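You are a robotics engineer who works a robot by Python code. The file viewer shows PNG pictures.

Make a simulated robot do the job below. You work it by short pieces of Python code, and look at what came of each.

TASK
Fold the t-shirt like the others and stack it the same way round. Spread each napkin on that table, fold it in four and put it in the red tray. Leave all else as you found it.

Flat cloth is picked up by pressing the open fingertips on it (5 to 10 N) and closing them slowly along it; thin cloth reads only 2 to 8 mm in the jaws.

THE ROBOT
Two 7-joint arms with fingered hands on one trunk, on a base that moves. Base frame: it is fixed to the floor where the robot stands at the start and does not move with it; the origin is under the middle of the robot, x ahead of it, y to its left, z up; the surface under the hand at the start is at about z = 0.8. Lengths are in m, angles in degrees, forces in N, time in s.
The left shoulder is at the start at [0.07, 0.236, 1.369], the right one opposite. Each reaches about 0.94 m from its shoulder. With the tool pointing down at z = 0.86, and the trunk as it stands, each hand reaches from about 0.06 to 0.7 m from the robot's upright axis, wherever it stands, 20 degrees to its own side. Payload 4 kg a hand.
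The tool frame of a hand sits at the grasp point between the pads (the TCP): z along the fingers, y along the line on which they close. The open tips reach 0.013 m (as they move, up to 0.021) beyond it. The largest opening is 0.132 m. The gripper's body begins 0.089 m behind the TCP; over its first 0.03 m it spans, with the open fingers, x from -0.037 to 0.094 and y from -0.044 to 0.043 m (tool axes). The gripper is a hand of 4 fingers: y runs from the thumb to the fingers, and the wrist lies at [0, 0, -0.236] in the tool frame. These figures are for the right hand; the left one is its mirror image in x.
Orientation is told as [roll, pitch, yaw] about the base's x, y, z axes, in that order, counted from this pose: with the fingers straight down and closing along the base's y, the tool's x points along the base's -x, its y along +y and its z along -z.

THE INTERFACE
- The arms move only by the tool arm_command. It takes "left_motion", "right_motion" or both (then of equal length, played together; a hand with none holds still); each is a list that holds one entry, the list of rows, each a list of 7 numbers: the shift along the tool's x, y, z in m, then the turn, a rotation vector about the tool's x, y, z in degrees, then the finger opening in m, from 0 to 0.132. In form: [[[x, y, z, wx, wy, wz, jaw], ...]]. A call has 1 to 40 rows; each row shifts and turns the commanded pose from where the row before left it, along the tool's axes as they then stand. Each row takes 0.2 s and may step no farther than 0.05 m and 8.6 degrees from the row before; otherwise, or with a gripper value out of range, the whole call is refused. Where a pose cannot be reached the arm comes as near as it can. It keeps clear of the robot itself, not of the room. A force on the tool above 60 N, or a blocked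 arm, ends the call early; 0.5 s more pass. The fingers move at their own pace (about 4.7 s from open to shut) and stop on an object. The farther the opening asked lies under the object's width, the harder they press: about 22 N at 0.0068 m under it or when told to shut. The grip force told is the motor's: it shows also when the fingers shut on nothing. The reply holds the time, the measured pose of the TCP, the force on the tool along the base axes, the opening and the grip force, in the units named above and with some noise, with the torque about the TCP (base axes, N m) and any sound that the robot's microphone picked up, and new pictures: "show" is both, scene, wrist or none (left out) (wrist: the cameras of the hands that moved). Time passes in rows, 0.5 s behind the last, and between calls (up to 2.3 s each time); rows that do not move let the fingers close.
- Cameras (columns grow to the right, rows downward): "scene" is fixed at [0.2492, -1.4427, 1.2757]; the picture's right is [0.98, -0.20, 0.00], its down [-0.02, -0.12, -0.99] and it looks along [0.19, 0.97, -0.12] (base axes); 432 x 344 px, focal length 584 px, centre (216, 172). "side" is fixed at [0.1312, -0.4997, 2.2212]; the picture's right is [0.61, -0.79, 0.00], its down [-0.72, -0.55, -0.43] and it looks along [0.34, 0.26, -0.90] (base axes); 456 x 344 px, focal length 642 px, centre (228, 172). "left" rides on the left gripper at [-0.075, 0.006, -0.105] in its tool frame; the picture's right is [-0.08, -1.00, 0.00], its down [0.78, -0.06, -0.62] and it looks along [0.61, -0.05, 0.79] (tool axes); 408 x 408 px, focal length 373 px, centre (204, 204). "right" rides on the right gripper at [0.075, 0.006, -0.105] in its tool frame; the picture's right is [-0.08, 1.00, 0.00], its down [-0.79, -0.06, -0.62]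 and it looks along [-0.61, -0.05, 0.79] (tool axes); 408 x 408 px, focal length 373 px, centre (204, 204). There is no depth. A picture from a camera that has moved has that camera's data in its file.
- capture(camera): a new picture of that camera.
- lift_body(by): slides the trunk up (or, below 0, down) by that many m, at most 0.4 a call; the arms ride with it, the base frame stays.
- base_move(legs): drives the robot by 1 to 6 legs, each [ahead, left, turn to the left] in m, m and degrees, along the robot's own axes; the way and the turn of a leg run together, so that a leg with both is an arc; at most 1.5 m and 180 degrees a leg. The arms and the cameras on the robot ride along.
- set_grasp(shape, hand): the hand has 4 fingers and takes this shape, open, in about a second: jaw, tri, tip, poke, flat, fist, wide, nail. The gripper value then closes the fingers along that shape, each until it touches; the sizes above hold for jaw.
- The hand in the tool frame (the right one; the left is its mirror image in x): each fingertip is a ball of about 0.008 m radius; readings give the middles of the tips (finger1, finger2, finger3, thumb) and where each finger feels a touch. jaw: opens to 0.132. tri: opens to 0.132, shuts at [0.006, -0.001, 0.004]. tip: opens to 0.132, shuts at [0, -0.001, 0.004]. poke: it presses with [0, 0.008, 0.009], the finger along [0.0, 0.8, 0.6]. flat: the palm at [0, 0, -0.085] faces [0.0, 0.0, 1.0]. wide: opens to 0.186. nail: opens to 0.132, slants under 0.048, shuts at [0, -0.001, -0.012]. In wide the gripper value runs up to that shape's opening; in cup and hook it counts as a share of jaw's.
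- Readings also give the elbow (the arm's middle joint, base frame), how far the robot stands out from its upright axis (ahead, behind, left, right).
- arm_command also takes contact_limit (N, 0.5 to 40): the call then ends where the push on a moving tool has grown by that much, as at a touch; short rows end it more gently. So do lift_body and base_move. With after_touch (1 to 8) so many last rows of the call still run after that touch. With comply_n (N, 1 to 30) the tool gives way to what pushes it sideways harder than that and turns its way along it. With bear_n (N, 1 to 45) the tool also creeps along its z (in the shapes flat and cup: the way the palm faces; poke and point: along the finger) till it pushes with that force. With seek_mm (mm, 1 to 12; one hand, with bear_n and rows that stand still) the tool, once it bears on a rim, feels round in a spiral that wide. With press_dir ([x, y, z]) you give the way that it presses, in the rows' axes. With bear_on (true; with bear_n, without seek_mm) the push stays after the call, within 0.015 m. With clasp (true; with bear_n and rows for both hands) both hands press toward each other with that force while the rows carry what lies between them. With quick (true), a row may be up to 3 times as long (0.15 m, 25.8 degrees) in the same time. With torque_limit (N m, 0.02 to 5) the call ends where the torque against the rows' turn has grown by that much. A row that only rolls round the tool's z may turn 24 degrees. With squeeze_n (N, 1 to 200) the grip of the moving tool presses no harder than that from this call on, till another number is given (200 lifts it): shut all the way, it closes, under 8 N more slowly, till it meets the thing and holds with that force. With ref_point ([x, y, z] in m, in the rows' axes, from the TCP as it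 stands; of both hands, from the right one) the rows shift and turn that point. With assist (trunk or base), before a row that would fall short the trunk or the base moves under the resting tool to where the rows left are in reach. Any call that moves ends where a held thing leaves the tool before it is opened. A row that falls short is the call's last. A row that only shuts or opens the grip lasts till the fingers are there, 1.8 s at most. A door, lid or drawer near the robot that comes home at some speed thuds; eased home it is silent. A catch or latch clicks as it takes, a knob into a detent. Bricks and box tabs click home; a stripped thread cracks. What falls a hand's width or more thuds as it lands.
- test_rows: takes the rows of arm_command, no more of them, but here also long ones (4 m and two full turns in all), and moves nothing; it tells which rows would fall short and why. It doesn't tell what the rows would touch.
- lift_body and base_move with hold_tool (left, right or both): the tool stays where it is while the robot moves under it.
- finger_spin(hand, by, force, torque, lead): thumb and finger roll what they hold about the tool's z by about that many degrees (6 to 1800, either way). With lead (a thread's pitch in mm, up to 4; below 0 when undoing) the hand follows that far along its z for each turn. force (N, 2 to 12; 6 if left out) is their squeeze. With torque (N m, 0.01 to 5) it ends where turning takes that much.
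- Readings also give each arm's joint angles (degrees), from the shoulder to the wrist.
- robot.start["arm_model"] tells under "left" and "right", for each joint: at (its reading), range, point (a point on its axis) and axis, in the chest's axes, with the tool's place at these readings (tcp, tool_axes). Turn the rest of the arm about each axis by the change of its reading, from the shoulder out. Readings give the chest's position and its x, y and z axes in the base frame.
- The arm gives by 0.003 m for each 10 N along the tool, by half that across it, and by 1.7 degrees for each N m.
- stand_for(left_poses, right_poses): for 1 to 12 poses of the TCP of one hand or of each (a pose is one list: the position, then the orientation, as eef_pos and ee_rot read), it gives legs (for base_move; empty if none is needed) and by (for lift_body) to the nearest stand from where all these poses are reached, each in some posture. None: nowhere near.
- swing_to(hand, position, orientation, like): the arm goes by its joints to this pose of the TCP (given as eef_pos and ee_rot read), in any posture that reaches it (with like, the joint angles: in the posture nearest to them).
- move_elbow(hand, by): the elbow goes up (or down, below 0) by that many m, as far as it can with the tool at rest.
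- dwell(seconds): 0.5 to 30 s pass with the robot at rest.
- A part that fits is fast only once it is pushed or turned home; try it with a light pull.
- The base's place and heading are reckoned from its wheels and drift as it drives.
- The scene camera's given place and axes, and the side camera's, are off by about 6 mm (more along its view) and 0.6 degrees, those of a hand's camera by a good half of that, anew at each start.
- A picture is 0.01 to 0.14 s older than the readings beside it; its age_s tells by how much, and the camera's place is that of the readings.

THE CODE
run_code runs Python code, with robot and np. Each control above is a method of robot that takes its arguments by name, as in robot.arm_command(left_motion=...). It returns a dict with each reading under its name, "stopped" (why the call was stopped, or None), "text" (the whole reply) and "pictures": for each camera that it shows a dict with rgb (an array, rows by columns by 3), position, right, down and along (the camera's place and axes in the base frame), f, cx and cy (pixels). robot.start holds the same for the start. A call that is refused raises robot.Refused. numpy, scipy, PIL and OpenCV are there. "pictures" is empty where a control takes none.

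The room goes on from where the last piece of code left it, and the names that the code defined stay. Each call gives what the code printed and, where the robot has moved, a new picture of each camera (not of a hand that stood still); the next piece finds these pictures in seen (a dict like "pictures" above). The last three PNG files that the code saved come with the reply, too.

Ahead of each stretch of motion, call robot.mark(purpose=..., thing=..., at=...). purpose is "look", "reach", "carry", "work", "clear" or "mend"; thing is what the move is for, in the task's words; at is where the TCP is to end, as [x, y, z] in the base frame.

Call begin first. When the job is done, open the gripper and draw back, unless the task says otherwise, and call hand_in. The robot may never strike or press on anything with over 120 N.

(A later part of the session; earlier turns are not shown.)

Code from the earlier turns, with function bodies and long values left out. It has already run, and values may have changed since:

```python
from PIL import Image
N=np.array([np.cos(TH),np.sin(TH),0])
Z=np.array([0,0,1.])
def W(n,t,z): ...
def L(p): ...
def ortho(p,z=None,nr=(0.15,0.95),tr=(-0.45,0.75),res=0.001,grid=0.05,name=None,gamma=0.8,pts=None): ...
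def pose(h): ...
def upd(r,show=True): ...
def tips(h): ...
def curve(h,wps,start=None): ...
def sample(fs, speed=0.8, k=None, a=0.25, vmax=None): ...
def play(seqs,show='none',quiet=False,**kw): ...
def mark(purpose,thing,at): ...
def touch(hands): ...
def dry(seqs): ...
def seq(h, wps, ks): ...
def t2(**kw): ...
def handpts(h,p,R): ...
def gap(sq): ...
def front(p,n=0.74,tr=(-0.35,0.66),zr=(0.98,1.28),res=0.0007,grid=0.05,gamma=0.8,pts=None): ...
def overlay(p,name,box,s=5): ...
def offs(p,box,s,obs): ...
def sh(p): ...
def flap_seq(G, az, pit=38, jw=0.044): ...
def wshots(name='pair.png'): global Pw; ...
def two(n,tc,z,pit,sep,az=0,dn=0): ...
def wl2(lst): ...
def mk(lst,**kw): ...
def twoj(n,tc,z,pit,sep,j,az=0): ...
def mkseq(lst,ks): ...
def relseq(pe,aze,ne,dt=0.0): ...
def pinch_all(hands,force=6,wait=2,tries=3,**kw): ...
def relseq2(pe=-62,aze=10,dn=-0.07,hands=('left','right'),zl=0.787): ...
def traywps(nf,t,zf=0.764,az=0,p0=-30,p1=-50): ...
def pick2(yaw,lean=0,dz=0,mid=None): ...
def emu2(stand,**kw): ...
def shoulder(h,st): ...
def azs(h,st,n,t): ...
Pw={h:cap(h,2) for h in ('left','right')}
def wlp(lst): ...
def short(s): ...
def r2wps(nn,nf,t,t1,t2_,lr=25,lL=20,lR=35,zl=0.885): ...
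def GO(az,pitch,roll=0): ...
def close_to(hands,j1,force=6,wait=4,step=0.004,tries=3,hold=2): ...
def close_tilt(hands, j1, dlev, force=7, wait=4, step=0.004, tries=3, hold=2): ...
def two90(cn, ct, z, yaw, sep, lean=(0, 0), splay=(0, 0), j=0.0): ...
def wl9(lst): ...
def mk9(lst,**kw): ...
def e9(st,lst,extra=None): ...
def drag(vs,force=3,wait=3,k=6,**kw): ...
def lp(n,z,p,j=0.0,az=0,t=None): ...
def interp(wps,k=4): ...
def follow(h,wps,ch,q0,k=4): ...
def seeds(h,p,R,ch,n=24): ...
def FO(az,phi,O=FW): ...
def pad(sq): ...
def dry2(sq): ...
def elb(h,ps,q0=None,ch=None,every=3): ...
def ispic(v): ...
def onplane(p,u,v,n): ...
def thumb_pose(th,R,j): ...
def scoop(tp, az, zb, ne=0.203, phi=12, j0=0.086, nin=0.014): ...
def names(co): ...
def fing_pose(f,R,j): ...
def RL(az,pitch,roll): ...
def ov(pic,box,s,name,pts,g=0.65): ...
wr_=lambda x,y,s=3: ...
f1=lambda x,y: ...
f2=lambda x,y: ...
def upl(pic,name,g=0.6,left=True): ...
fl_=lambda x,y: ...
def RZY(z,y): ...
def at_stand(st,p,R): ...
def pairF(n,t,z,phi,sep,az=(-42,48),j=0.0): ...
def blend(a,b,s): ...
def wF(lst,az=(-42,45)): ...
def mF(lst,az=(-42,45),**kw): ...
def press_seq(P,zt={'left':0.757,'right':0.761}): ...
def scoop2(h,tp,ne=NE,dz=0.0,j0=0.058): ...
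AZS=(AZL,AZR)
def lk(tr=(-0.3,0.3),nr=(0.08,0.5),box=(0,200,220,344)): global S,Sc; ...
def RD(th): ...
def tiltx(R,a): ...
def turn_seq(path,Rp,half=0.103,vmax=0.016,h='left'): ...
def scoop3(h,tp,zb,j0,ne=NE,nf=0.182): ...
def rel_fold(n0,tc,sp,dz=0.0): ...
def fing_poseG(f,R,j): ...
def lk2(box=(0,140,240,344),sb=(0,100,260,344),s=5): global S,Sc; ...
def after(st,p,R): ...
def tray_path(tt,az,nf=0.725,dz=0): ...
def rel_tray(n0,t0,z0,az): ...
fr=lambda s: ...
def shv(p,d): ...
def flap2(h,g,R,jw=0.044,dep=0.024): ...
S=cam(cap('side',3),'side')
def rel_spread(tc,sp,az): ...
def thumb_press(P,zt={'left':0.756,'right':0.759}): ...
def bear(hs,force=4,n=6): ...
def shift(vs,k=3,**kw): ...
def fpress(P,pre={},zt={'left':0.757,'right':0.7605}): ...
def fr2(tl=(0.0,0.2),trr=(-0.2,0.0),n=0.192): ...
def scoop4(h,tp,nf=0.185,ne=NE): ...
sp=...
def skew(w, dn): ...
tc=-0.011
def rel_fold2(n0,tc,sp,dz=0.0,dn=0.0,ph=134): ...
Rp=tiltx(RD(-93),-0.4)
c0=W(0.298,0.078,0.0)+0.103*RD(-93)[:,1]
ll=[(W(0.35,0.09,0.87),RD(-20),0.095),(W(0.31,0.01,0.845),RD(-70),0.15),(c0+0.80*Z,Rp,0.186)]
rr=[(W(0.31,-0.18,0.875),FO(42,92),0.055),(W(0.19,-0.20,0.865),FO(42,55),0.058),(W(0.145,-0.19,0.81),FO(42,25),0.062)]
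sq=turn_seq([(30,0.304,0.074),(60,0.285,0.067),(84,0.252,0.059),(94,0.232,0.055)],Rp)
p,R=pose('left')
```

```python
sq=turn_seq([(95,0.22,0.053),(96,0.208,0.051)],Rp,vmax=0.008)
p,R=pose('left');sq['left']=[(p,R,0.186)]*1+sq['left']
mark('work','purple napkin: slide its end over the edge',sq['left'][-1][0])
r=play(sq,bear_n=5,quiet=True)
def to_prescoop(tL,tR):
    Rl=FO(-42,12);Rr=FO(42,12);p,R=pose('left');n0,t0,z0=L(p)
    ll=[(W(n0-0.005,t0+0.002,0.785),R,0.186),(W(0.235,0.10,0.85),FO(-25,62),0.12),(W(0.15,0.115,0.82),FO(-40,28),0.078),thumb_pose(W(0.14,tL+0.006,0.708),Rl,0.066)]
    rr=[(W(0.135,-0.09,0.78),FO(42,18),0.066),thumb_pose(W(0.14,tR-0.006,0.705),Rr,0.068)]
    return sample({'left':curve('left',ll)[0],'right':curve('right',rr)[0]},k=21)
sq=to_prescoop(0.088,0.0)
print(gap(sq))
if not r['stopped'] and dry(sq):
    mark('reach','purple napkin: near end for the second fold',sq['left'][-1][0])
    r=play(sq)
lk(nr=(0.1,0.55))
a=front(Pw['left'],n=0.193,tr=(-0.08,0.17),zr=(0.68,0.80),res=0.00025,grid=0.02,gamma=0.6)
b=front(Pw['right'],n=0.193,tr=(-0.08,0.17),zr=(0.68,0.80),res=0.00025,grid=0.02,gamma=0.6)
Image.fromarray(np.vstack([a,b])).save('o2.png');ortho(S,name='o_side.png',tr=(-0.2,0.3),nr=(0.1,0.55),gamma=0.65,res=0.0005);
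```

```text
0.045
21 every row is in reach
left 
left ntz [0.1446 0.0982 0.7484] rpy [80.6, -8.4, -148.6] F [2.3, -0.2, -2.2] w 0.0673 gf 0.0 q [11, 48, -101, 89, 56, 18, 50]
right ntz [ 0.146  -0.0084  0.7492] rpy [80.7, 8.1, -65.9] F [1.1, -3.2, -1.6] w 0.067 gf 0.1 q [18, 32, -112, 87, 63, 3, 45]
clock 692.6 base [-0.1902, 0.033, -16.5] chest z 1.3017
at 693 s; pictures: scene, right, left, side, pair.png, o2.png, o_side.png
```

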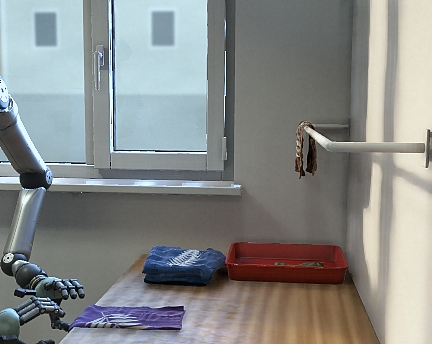

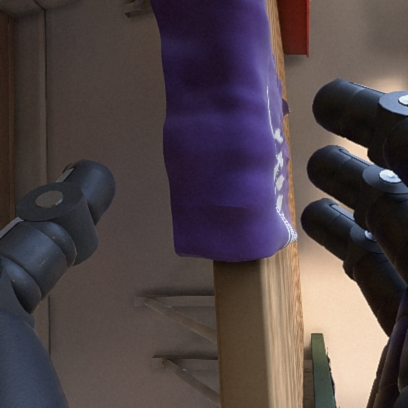

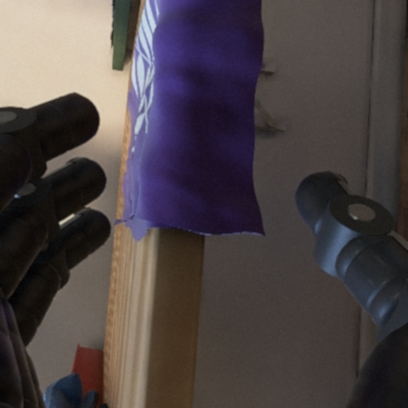

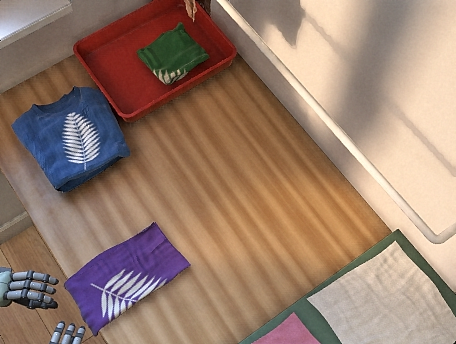

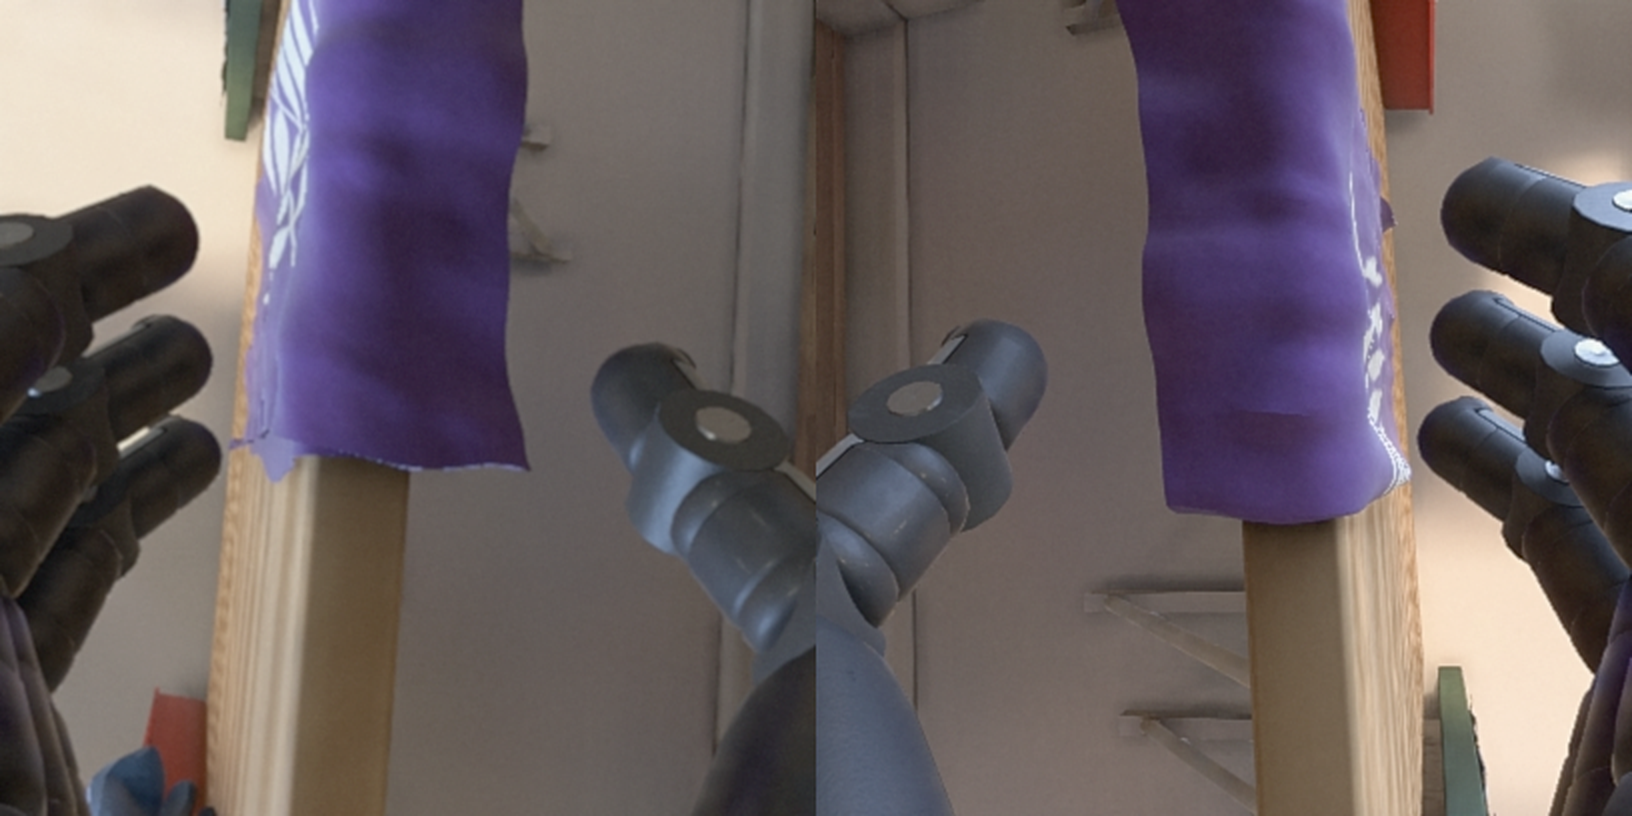

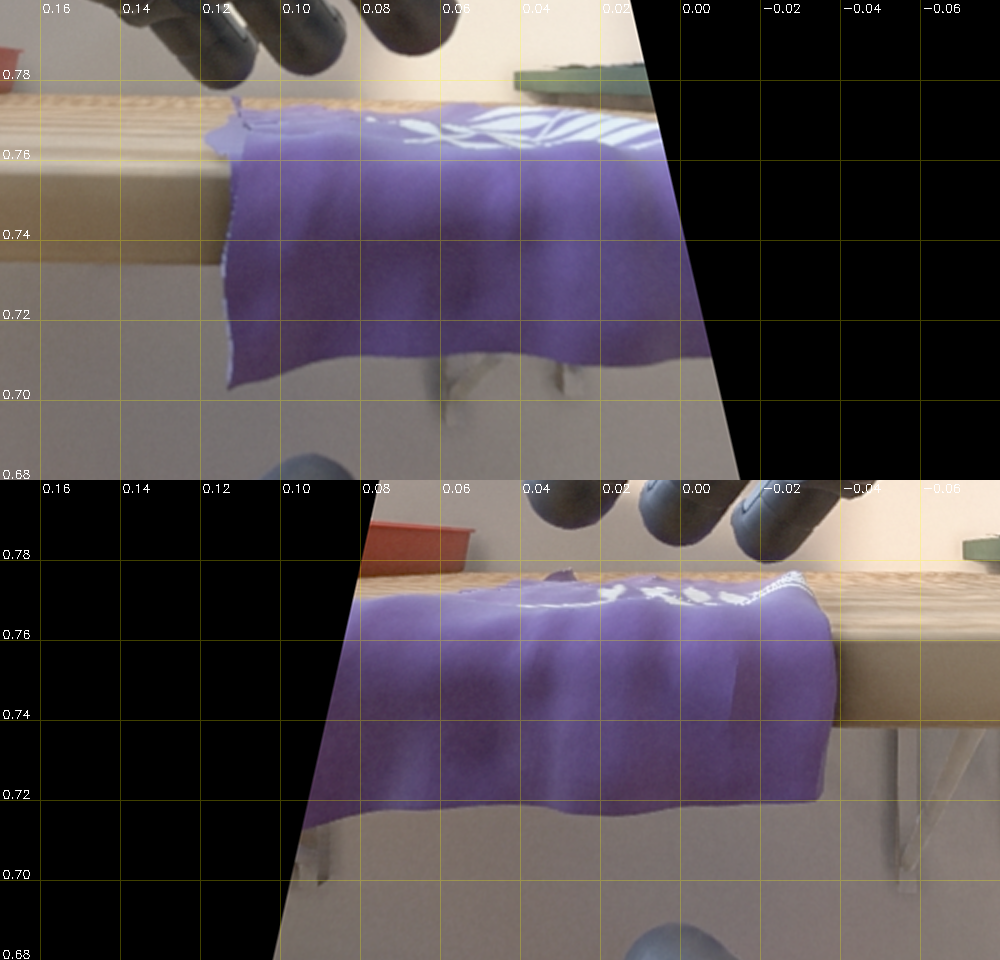

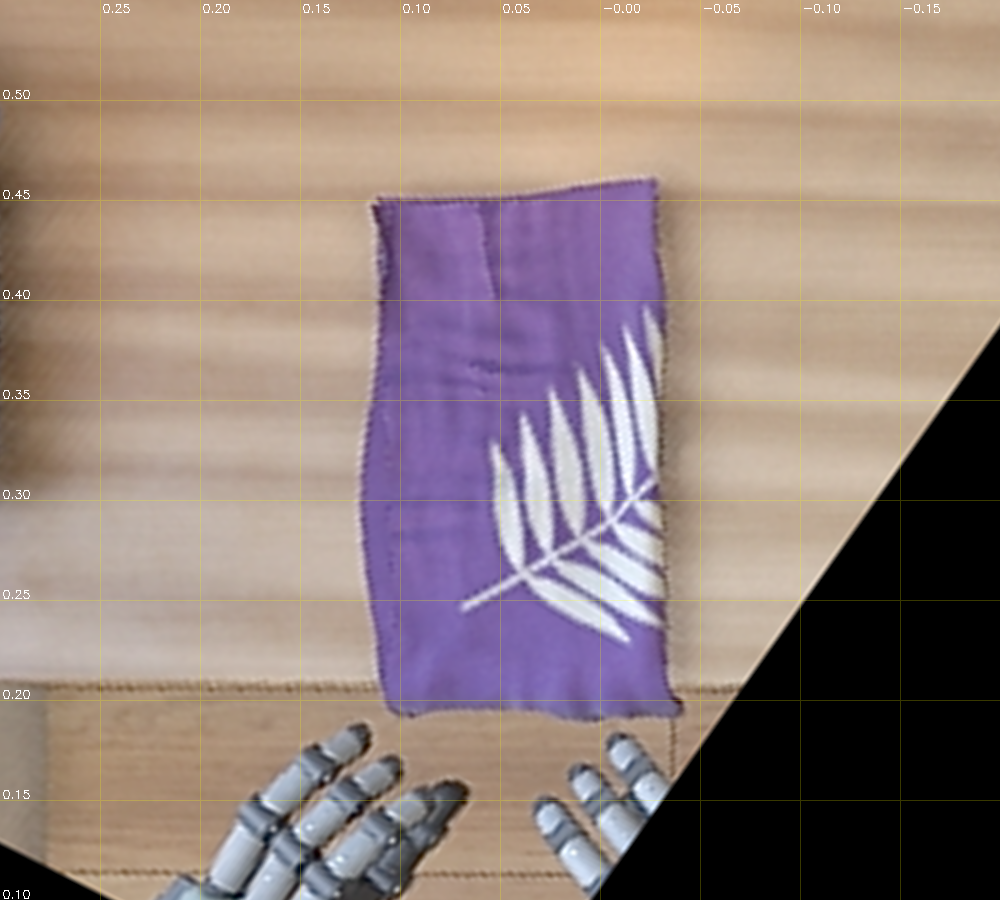

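```python
tL,tR=0.082,-0.007
w={'left':scoop3('left',tL,0.706,0.074),'right':scoop3('right',tR,0.716,0.070,nf=0.185)}
sq={h:seq(h,w[h],[2,3,3,3,3,3]) for h in w}
print(gap(sq))
if dry(sq):
    mark('reach','purple napkin: thumbs under its end',w['left'][-1][0])
    r=play(sq,contact_limit=12);wshots()
```

```text
0.034
17 every row is in reach
left 
left ntz [0.1837 0.0848 0.7777] rpy [81.2, -7.8, -148.7] F [2.3, -0.5, -2.5] w 0.0251 gf 0.1 q [17, 49, -102, 95, 53, 13, 49]
right ntz [ 0.1871 -0.0097  0.7772] rpy [81.1, 7.9, -65.8] F [0.9, -3.2, -1.2] w 0.0264 gf 0.0 q [23, 34, -112, 92, 60, 0, 46]
clock 698.9 base [-0.1902, 0.033, -16.5] chest z 1.3019
at 699 s; pictures: scene, right, left, side, pair.png
```

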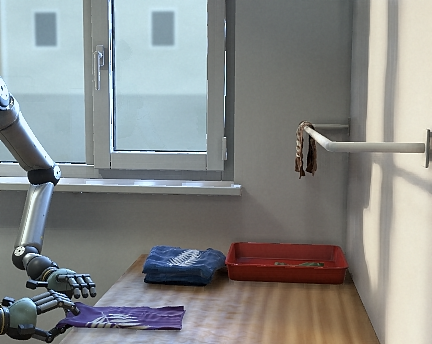

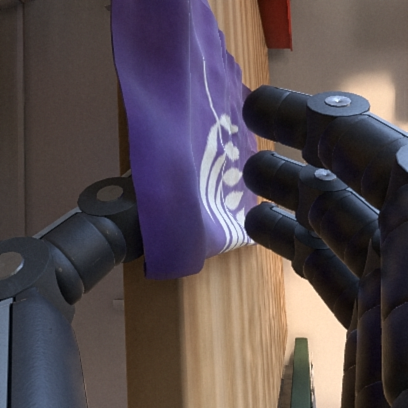

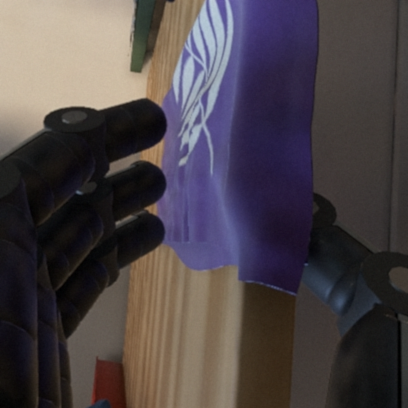

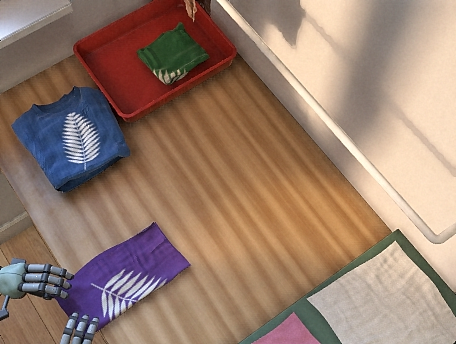

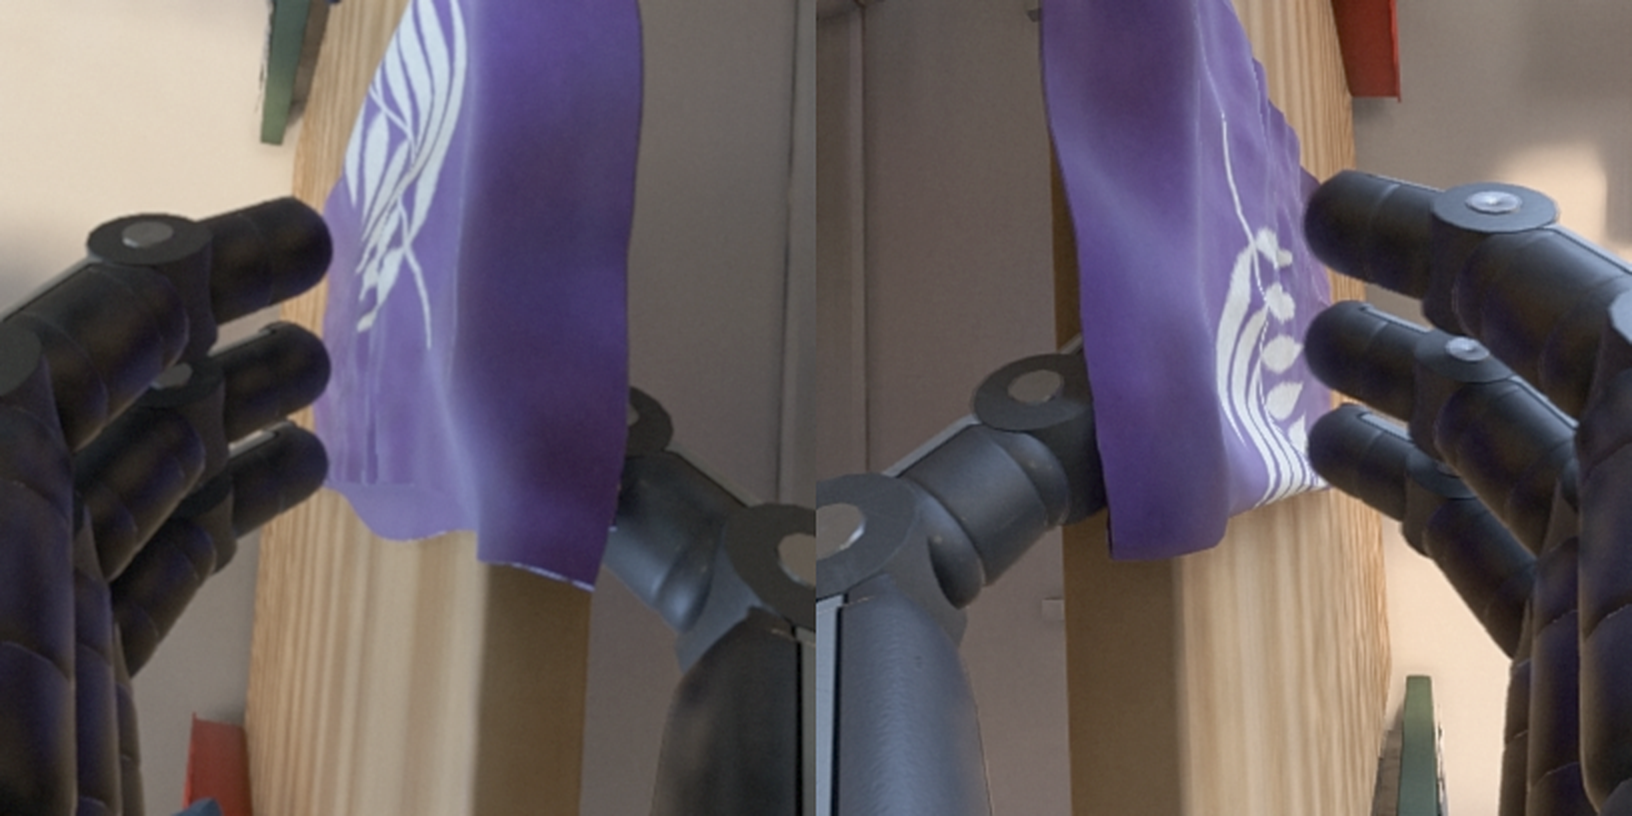

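```python
tc=0.0375;sp=0.094
w=skew(wF([(0.181,tc,0.771,12,sp,0.0)],AZS),-0.007)
sq={h:seq(h,w[h]+w[h],[5,4]) for h in w}
mark('reach','purple napkin: pinch its end',W(0.181,tc,0.771))
r=play(sq,squeeze_n=7);print(r['left_fingertips'],r['right_fingertips'])
if max(r['left_grip_width'],r['right_grip_width'])<0.003:
    w=skew(wF([(0.165,tc,.805,26,sp),(0.13,tc,.858,50,sp),(0.121,tc,.879,64,sp),(0.146,tc,.886,80,sp),(0.197,tc,0.88,100,sp),(0.243,tc,0.852,121,sp)],AZS),-0.004)
    sq=sample({h:curve(h,w[h])[0] for h in w},vmax=0.018)
    if dry(sq):
        mark('work','purple napkin: second fold',W(0.28,tc,0.805))
        r=play(sq)
lk(nr=(0.1,0.45),tr=(-0.2,0.3))
```

```text
left ntz [0.1775 0.084  0.771 ] rpy [80.9, -8.2, -148.7] F [2.3, -0.6, -1.8] w 0.0 gf 7.1 q [16, 48, -102, 94, 53, 14, 49]
right ntz [ 0.1842 -0.0094  0.7714] rpy [81.2, 7.8, -65.8] F [1.4, -2.9, -0.3] w 0.0 gf 6.7 q [22, 34, -112, 90, 60, 1, 46]
clock 701.5 base [-0.1902, 0.033, -16.5] chest z 1.302
[[-0.0229, -0.0035, 0.0027], [0.0, 0.0061, 0.0073], [0.0232, -0.0012, 0.0041], [0.0004, -0.0105, 0.0037]] [[0.0233, 0.0016, 0.0038], [0.0001, 0.0077, 0.008], [-0.0228, 0.0035, 0.0062], [0.0004, -0.0101, 0.0049]]
22 every row is in reach
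left 
left ntz [0.2409 0.0846 0.852 ] rpy [-38.8, -34.9, -82.0] F [2.2, 0.7, -1.4] w 0.0 gf 7.0 q [65, 42, -92, 84, -60, 33, 143]
right ntz [ 0.2446 -0.0099  0.8513] rpy [-39.0, 35.1, -132.0] F [-0.2, 1.0, -1.1] w 0.0 gf 6.5 q [70, 31, -102, 85, -45, 32, 158]
clock 706.5 base [-0.1903, 0.033, -16.5] chest z 1.3019
at 706 s; pictures: scene, right, left, side, o_side.png, scene_c.png, pair.png
```

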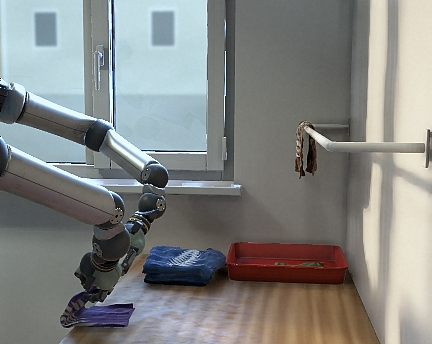

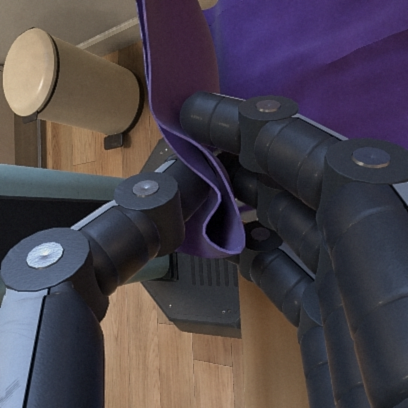

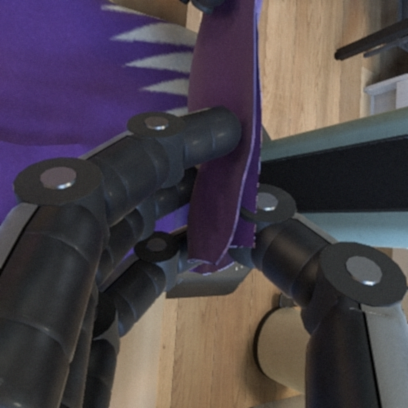

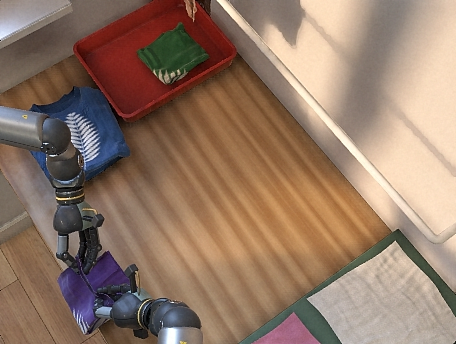

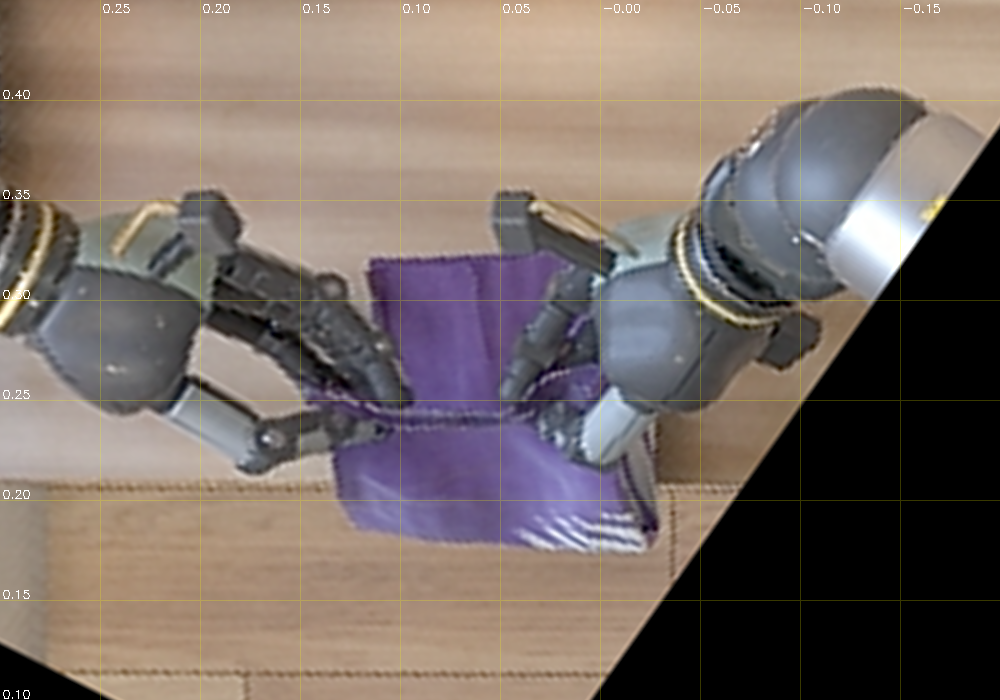

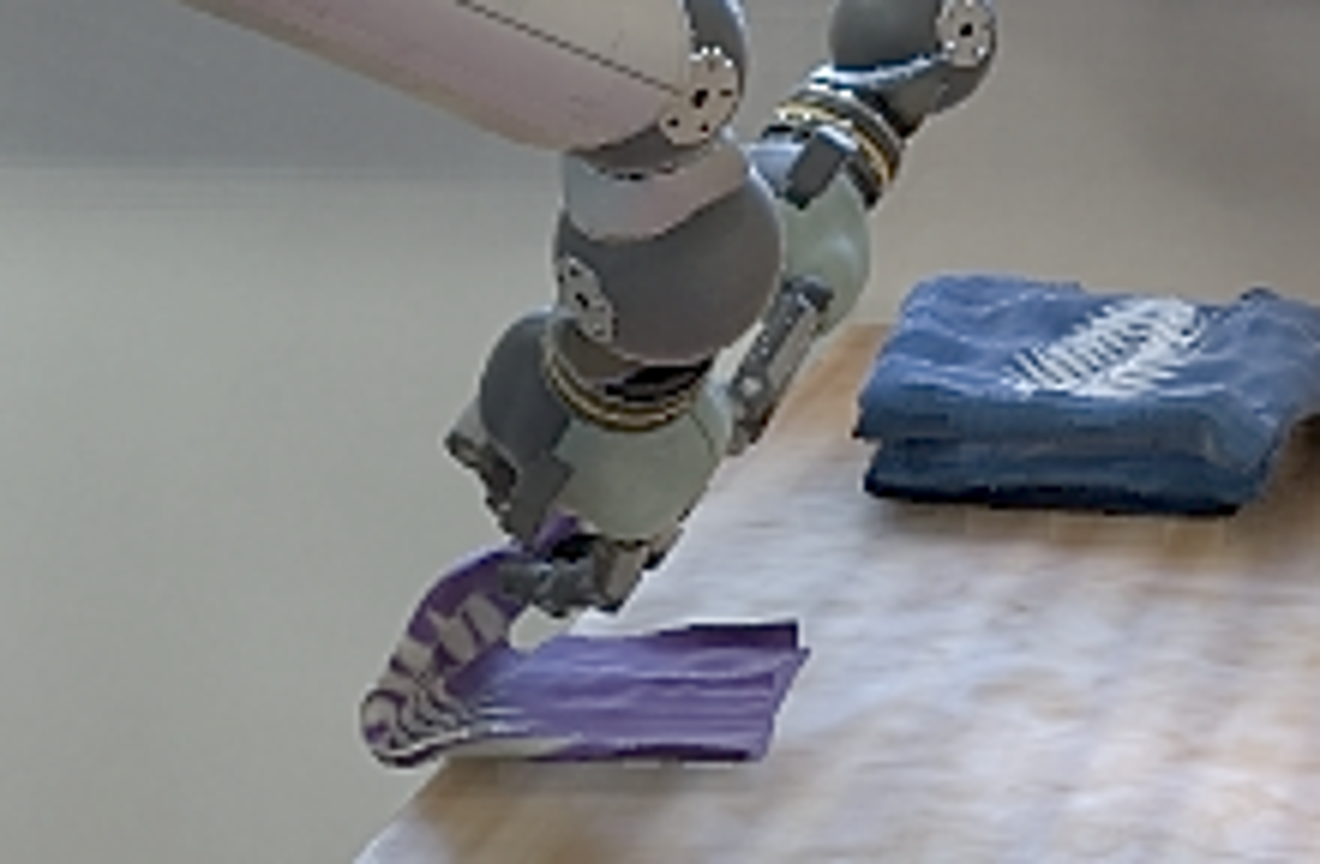

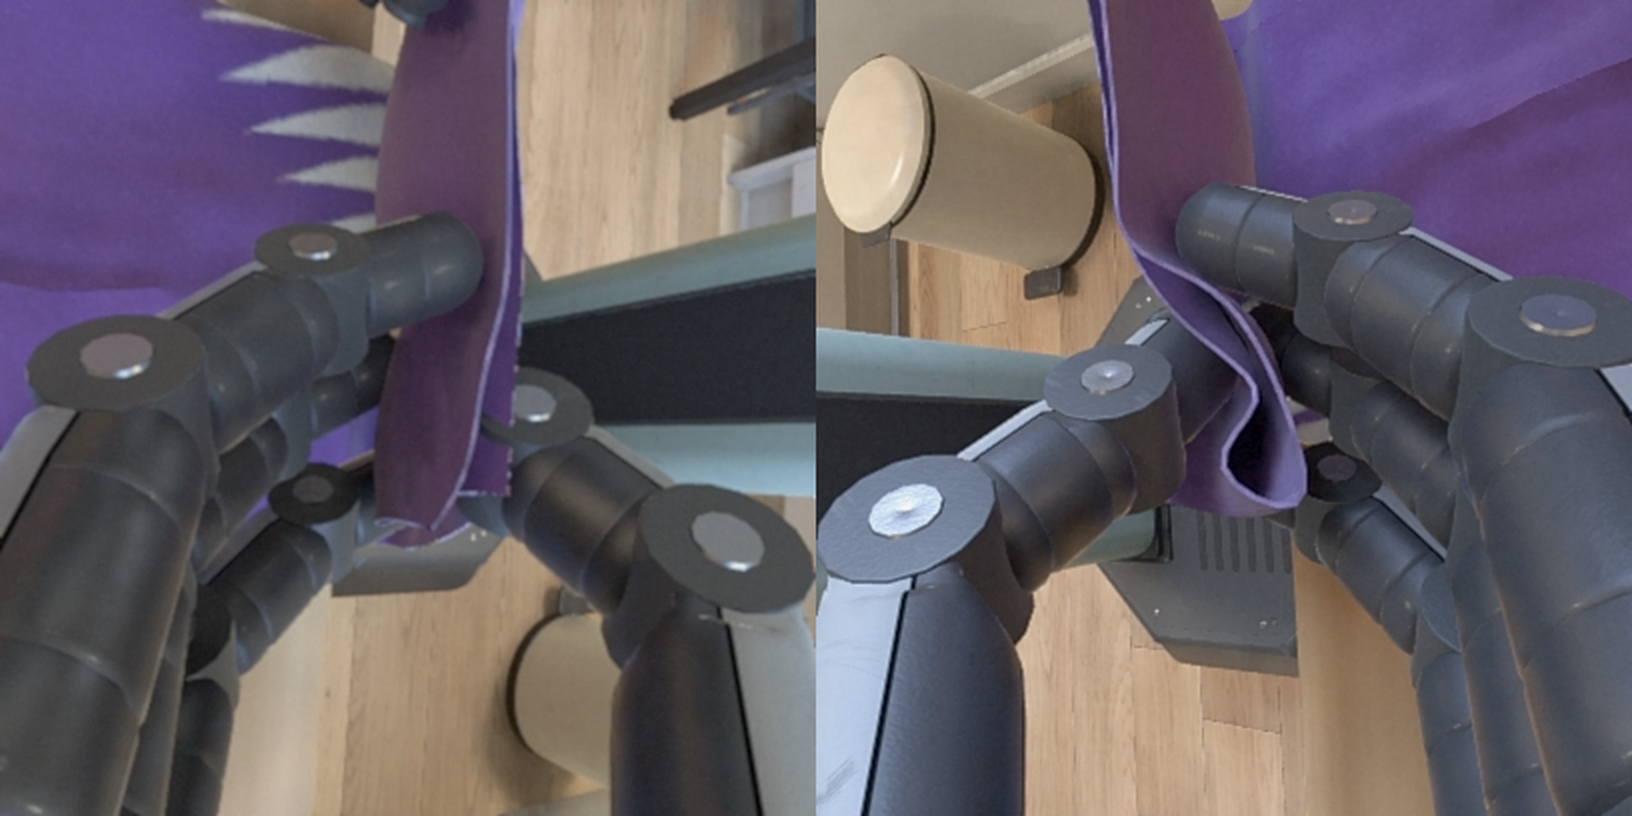

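```python
tc=0.040;sp=0.092
w=skew(wF([(0.263,tc,0.825,131,sp),(0.275,tc,0.803,136,sp)],AZS),-0.011)
sq=sample({h:curve(h,w[h])[0] for h in w},vmax=0.016)
mark('work','purple napkin: second fold',W(0.275,tc,0.803))
r=play(sq,quiet=True)
sq=rel_fold2(0.275,tc,sp,0.002,-0.011,ph=136)
if not r['stopped'] and dry(sq):
    mark('clear','purple napkin: let go of the second fold',W(0.33,tc,0.837))
    r=play(sq)
lk(nr=(0.1,0.45),tr=(-0.2,0.3))
```

```text
13 every row is in reach
left 
left ntz [0.325  0.0957 0.8378] rpy [-31.5, -37.4, -86.6] F [2.1, 0.8, -1.4] w 0.0475 gf 0.1 q [69, 33, -94, 64, -63, 38, 130]
right ntz [ 0.3345 -0.0161  0.8369] rpy [-31.3, 37.7, -127.3] F [-0.1, 0.3, -1.0] w 0.0479 gf 0.1 q [73, 23, -104, 66, -46, 38, 148]
clock 712.0 base [-0.1902, 0.033, -16.5] chest z 1.3018
at 712 s; pictures: scene, right, left, side, o_side.png, scene_c.png, pair.png
```

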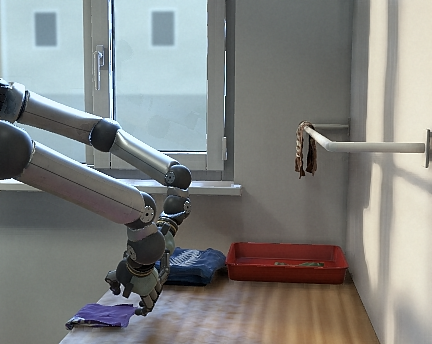

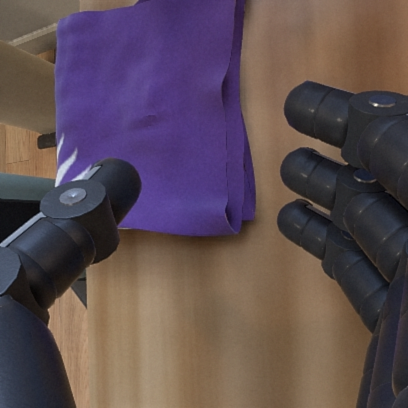

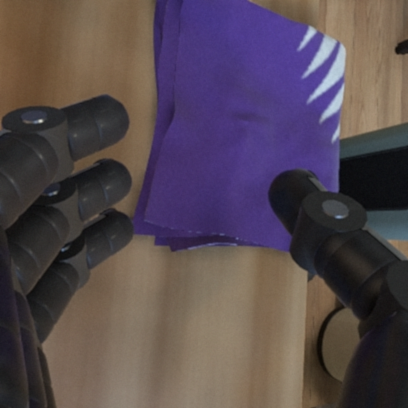

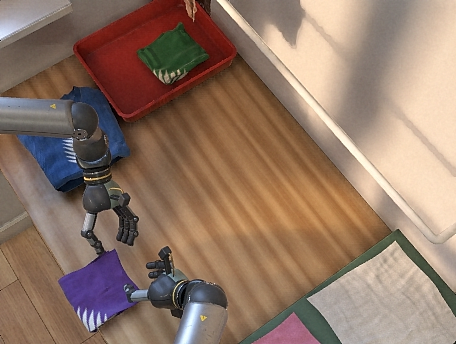

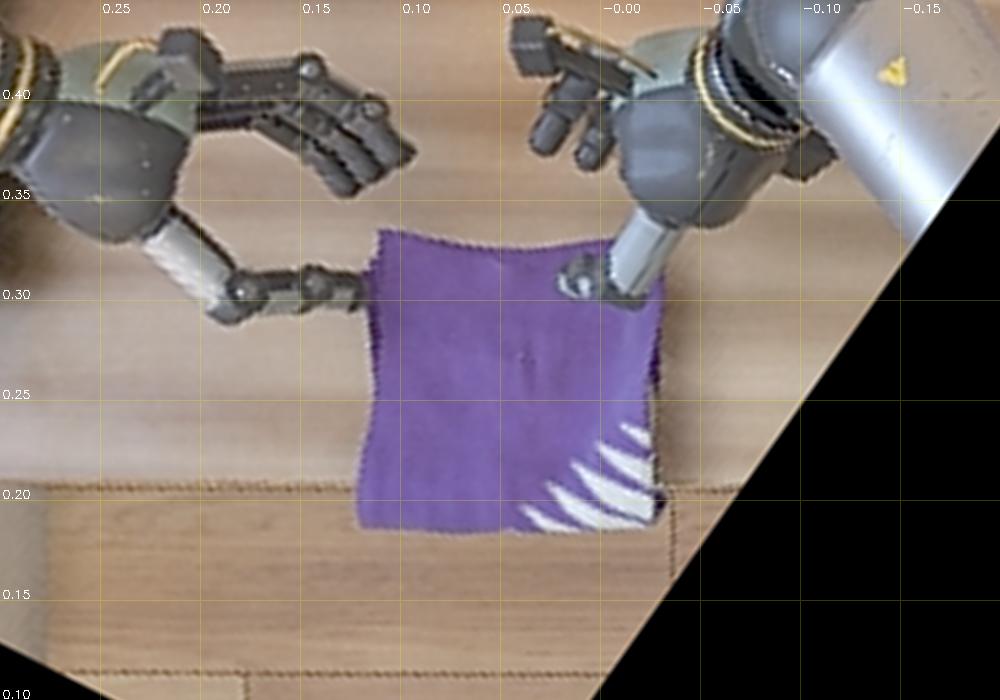

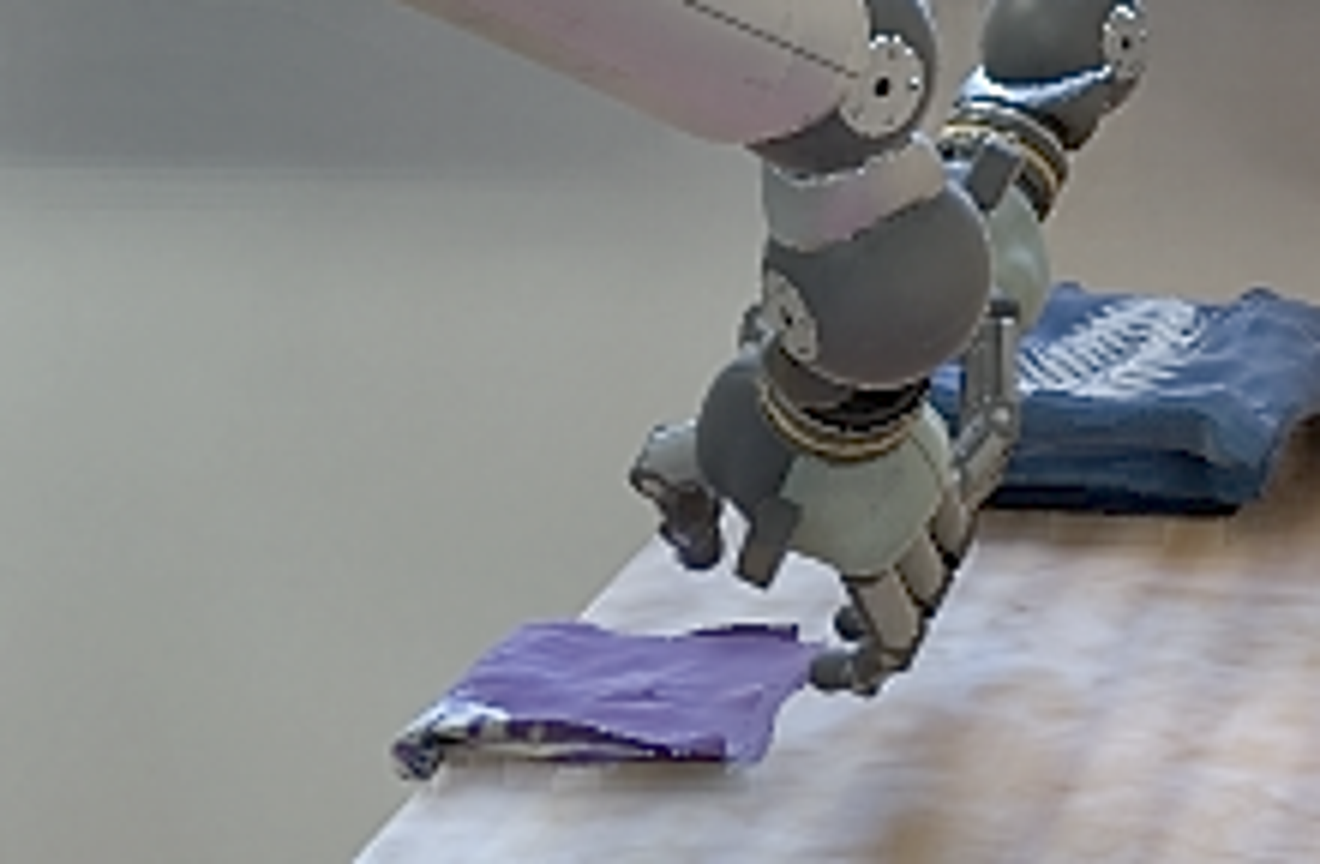

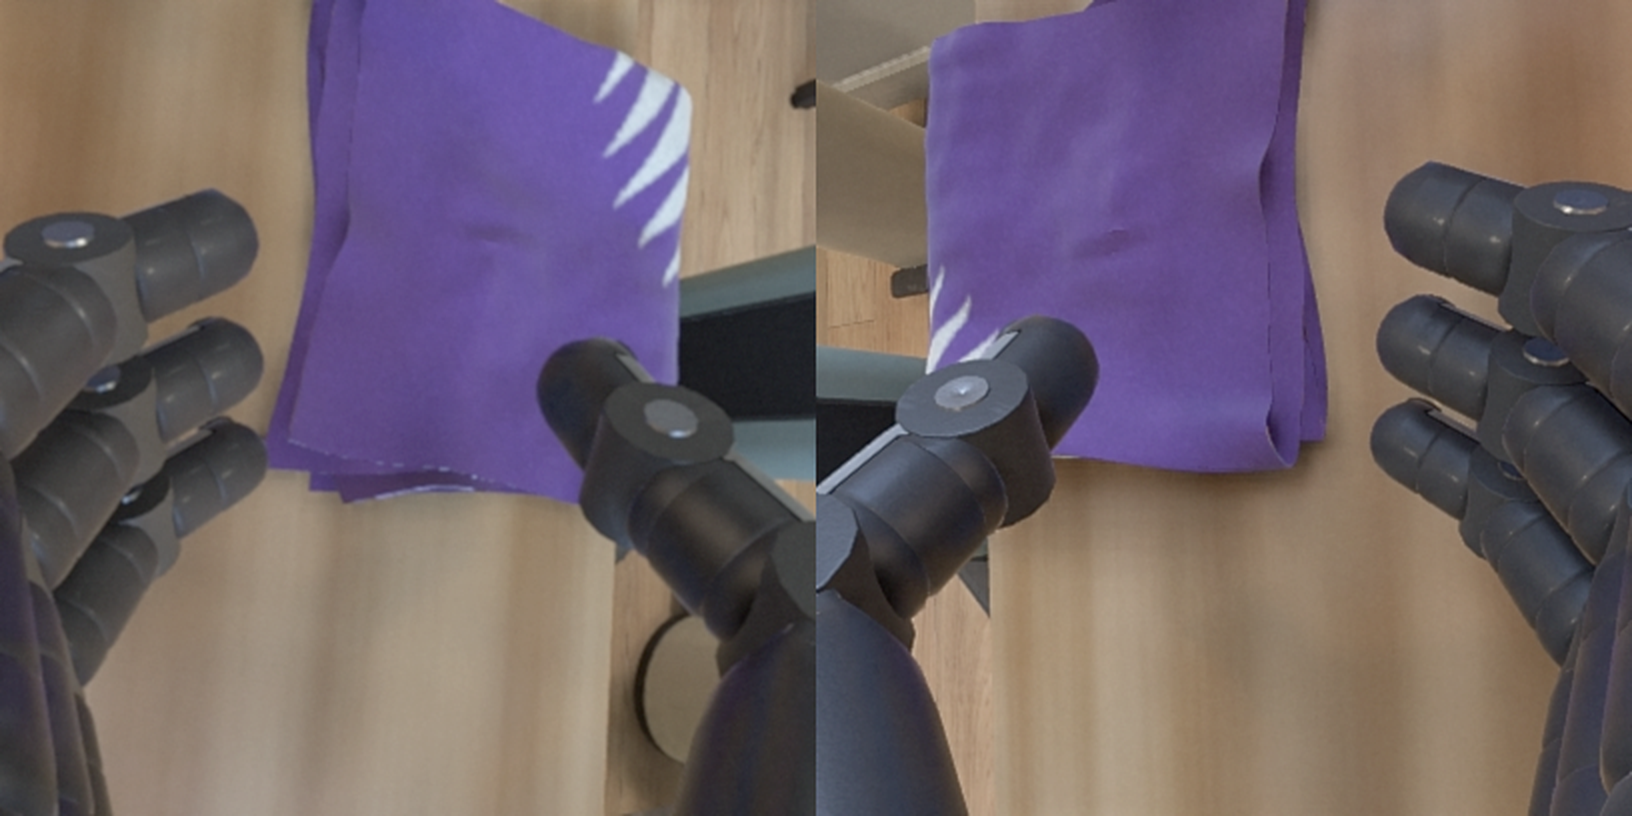

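```python
az=-25;Rg=GO(az,4)
ll=[(W(0.28,0.13,0.895),RZY((0.2,-0.5,-0.85),(0.6,-0.7,0.5)),0.055),(W(0.19,0.11,0.87),RL(az,-36,100),0.065),(W(0.135,0.08,0.80),RL(az,-14,155),0.075),fing_pose(W(0.14,0.072,0.695),Rg,0.08)]
Rpr=FO(4,106)
rr=[(W(0.315,-0.015,0.845),FO(25,110),0.02),fing_pose(W(0.293,0.022,0.80),Rpr,0.004),fing_pose(W(0.294,0.022,0.777),Rpr,0.004)]
fl,_=curve('left',ll);fr0,_=curve('right',rr)
fr=lambda s:fr0(min(1,max(0,(s-0.35)/0.65)))
sq=sample({'left':fl,'right':fr})
print(gap(sq));q=elb('left',sq['left'],every=8);elb('right',sq['right'],every=12)
sc=[fing_pose(W(0.214,0.04,0.695),Rg,0.08),fing_pose(W(0.178,0.043,0.754),GO(az,-6),0.0),(W(0.171,0.043,0.785),GO(-25,-14),0),(W(0.185,0.05,0.84),GO(-25,-27),0),(W(0.25,0.09,0.92),GO(-22,-38),0),(W(0.36,0.18,0.965),GO(-10,-42),0)]
for x in sc:q=elb('left',[x],q0=q)
print(t2(left=ll+sc));ok=dry2(sq)
```

```text
0.053
0 [ 69  32 -94  63 -64  38 129] 0.0 elb [0.16 0.38 1.19]
8 [ 72  48 -92  94 -57  15 114] 0.0 elb [0.12 0.46 1.22]
16 [ 67  61 -92 125 -44 -22  72] 0.0 elb [0.05 0.51 1.22]
24 [  34   63 -101  137   34  -50  -46] 0.0 elb [-0.03  0.51  1.14]
32 [   3   48  -96  116   66   -9 -123] 0.0 elb [-0.12  0.45  1.04]
40 [  -8   28  -81   73   70   28 -138] 0.0 elb [-0.17  0.35  0.98]
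42 [ -10   26  -78   70   69   32 -138] 0.0 elb [-0.17  0.34  0.98]
0 [  72   22 -102   63  -49   38  146] 0.0 elb [ 0.2  -0.35  1.19]
12 [ 66  21 -88  59 -63  31 136] 0.0 elb [ 0.19 -0.35  1.16]
24 [ 71  18 -90  67 -70  18 142] 0.0 elb [ 0.2  -0.33  1.19]
36 [  74    0 -101   60  -76    8  151] 0.0 elb [ 0.21 -0.22  1.2 ]
42 [  72   -2 -102   54  -75    7  148] 0.0 elb [ 0.21 -0.21  1.19]
0 [  -2   22  -76   67   62   27 -140] 0.0 elb [-0.13  0.32  0.97]
0 [  -3   33  -82   89   59   12 -150] 0.0 elb [-0.14  0.38  0.99]
0 [  -2   39  -84  102   56   -2 -157] 0.0 elb [-0.13  0.41  1.01]
0 [   2   46  -83  123   51  -26 -164] 0.0 elb [-0.11  0.45  1.04]
0 [  18   56  -73  137   26  -57 -141] 0.0 elb [-0.05  0.49  1.09]
0 [ 35  58 -52 129 -43 -56 -77] 0.0 elb [0.01 0.5  1.15]
every row is in reach
43 every row is in reach
left
at 712 s; pictures: scene, side
```

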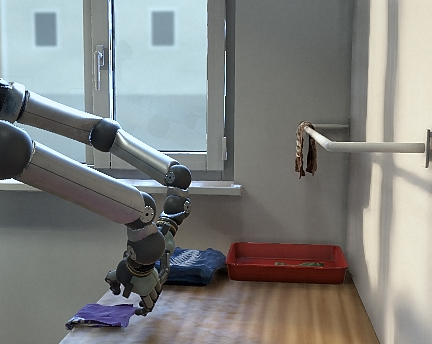

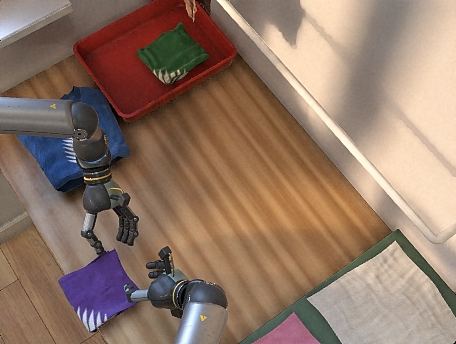

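```python
mark('reach','purple napkin: take the packet by its fold',ll[-1][0])
r=play(sq,quiet=True)
if not r['stopped']:
    mark('work','purple napkin: slide the packet out over the edge',pose('right')[0]-0.035*N)
    r=drag({'right':-0.035*N},force=3,wait=5,k=5)
print(L(tips('right')).round(3),L(tips('left')).round(3))
lk(nr=(0.1,0.45),tr=(-0.2,0.3))
```

```text
left ntz [0.1326 0.0758 0.7425] rpy [-94.2, -0.2, 47.9] F [2.0, -1.2, -2.2] w 0.0779 gf 0.1 q [-9, 26, -79, 69, 70, 31, -138]
right ntz [0.252  0.0214 0.7812] rpy [-15.5, 3.8, -108.6] F [0.1, 0.3, 3.8] w 0.0036 gf 0.1 q [78, 0, -114, 70, -64, 13, 162]
clock 724.6 base [-0.1902, 0.033, -16.5] chest z 1.3019
[[ 0.262  0.044  0.775]
 [ 0.26   0.022  0.774]
 [ 0.259 -0.001  0.772]
 [ 0.241  0.022  0.78 ]] [[0.15  0.093 0.697]
 [0.141 0.073 0.696]
 [0.13  0.052 0.696]
 [0.132 0.076 0.792]]
at 725 s; pictures: scene, right, left, side, o_side.png, scene_c.png, pair.png
```

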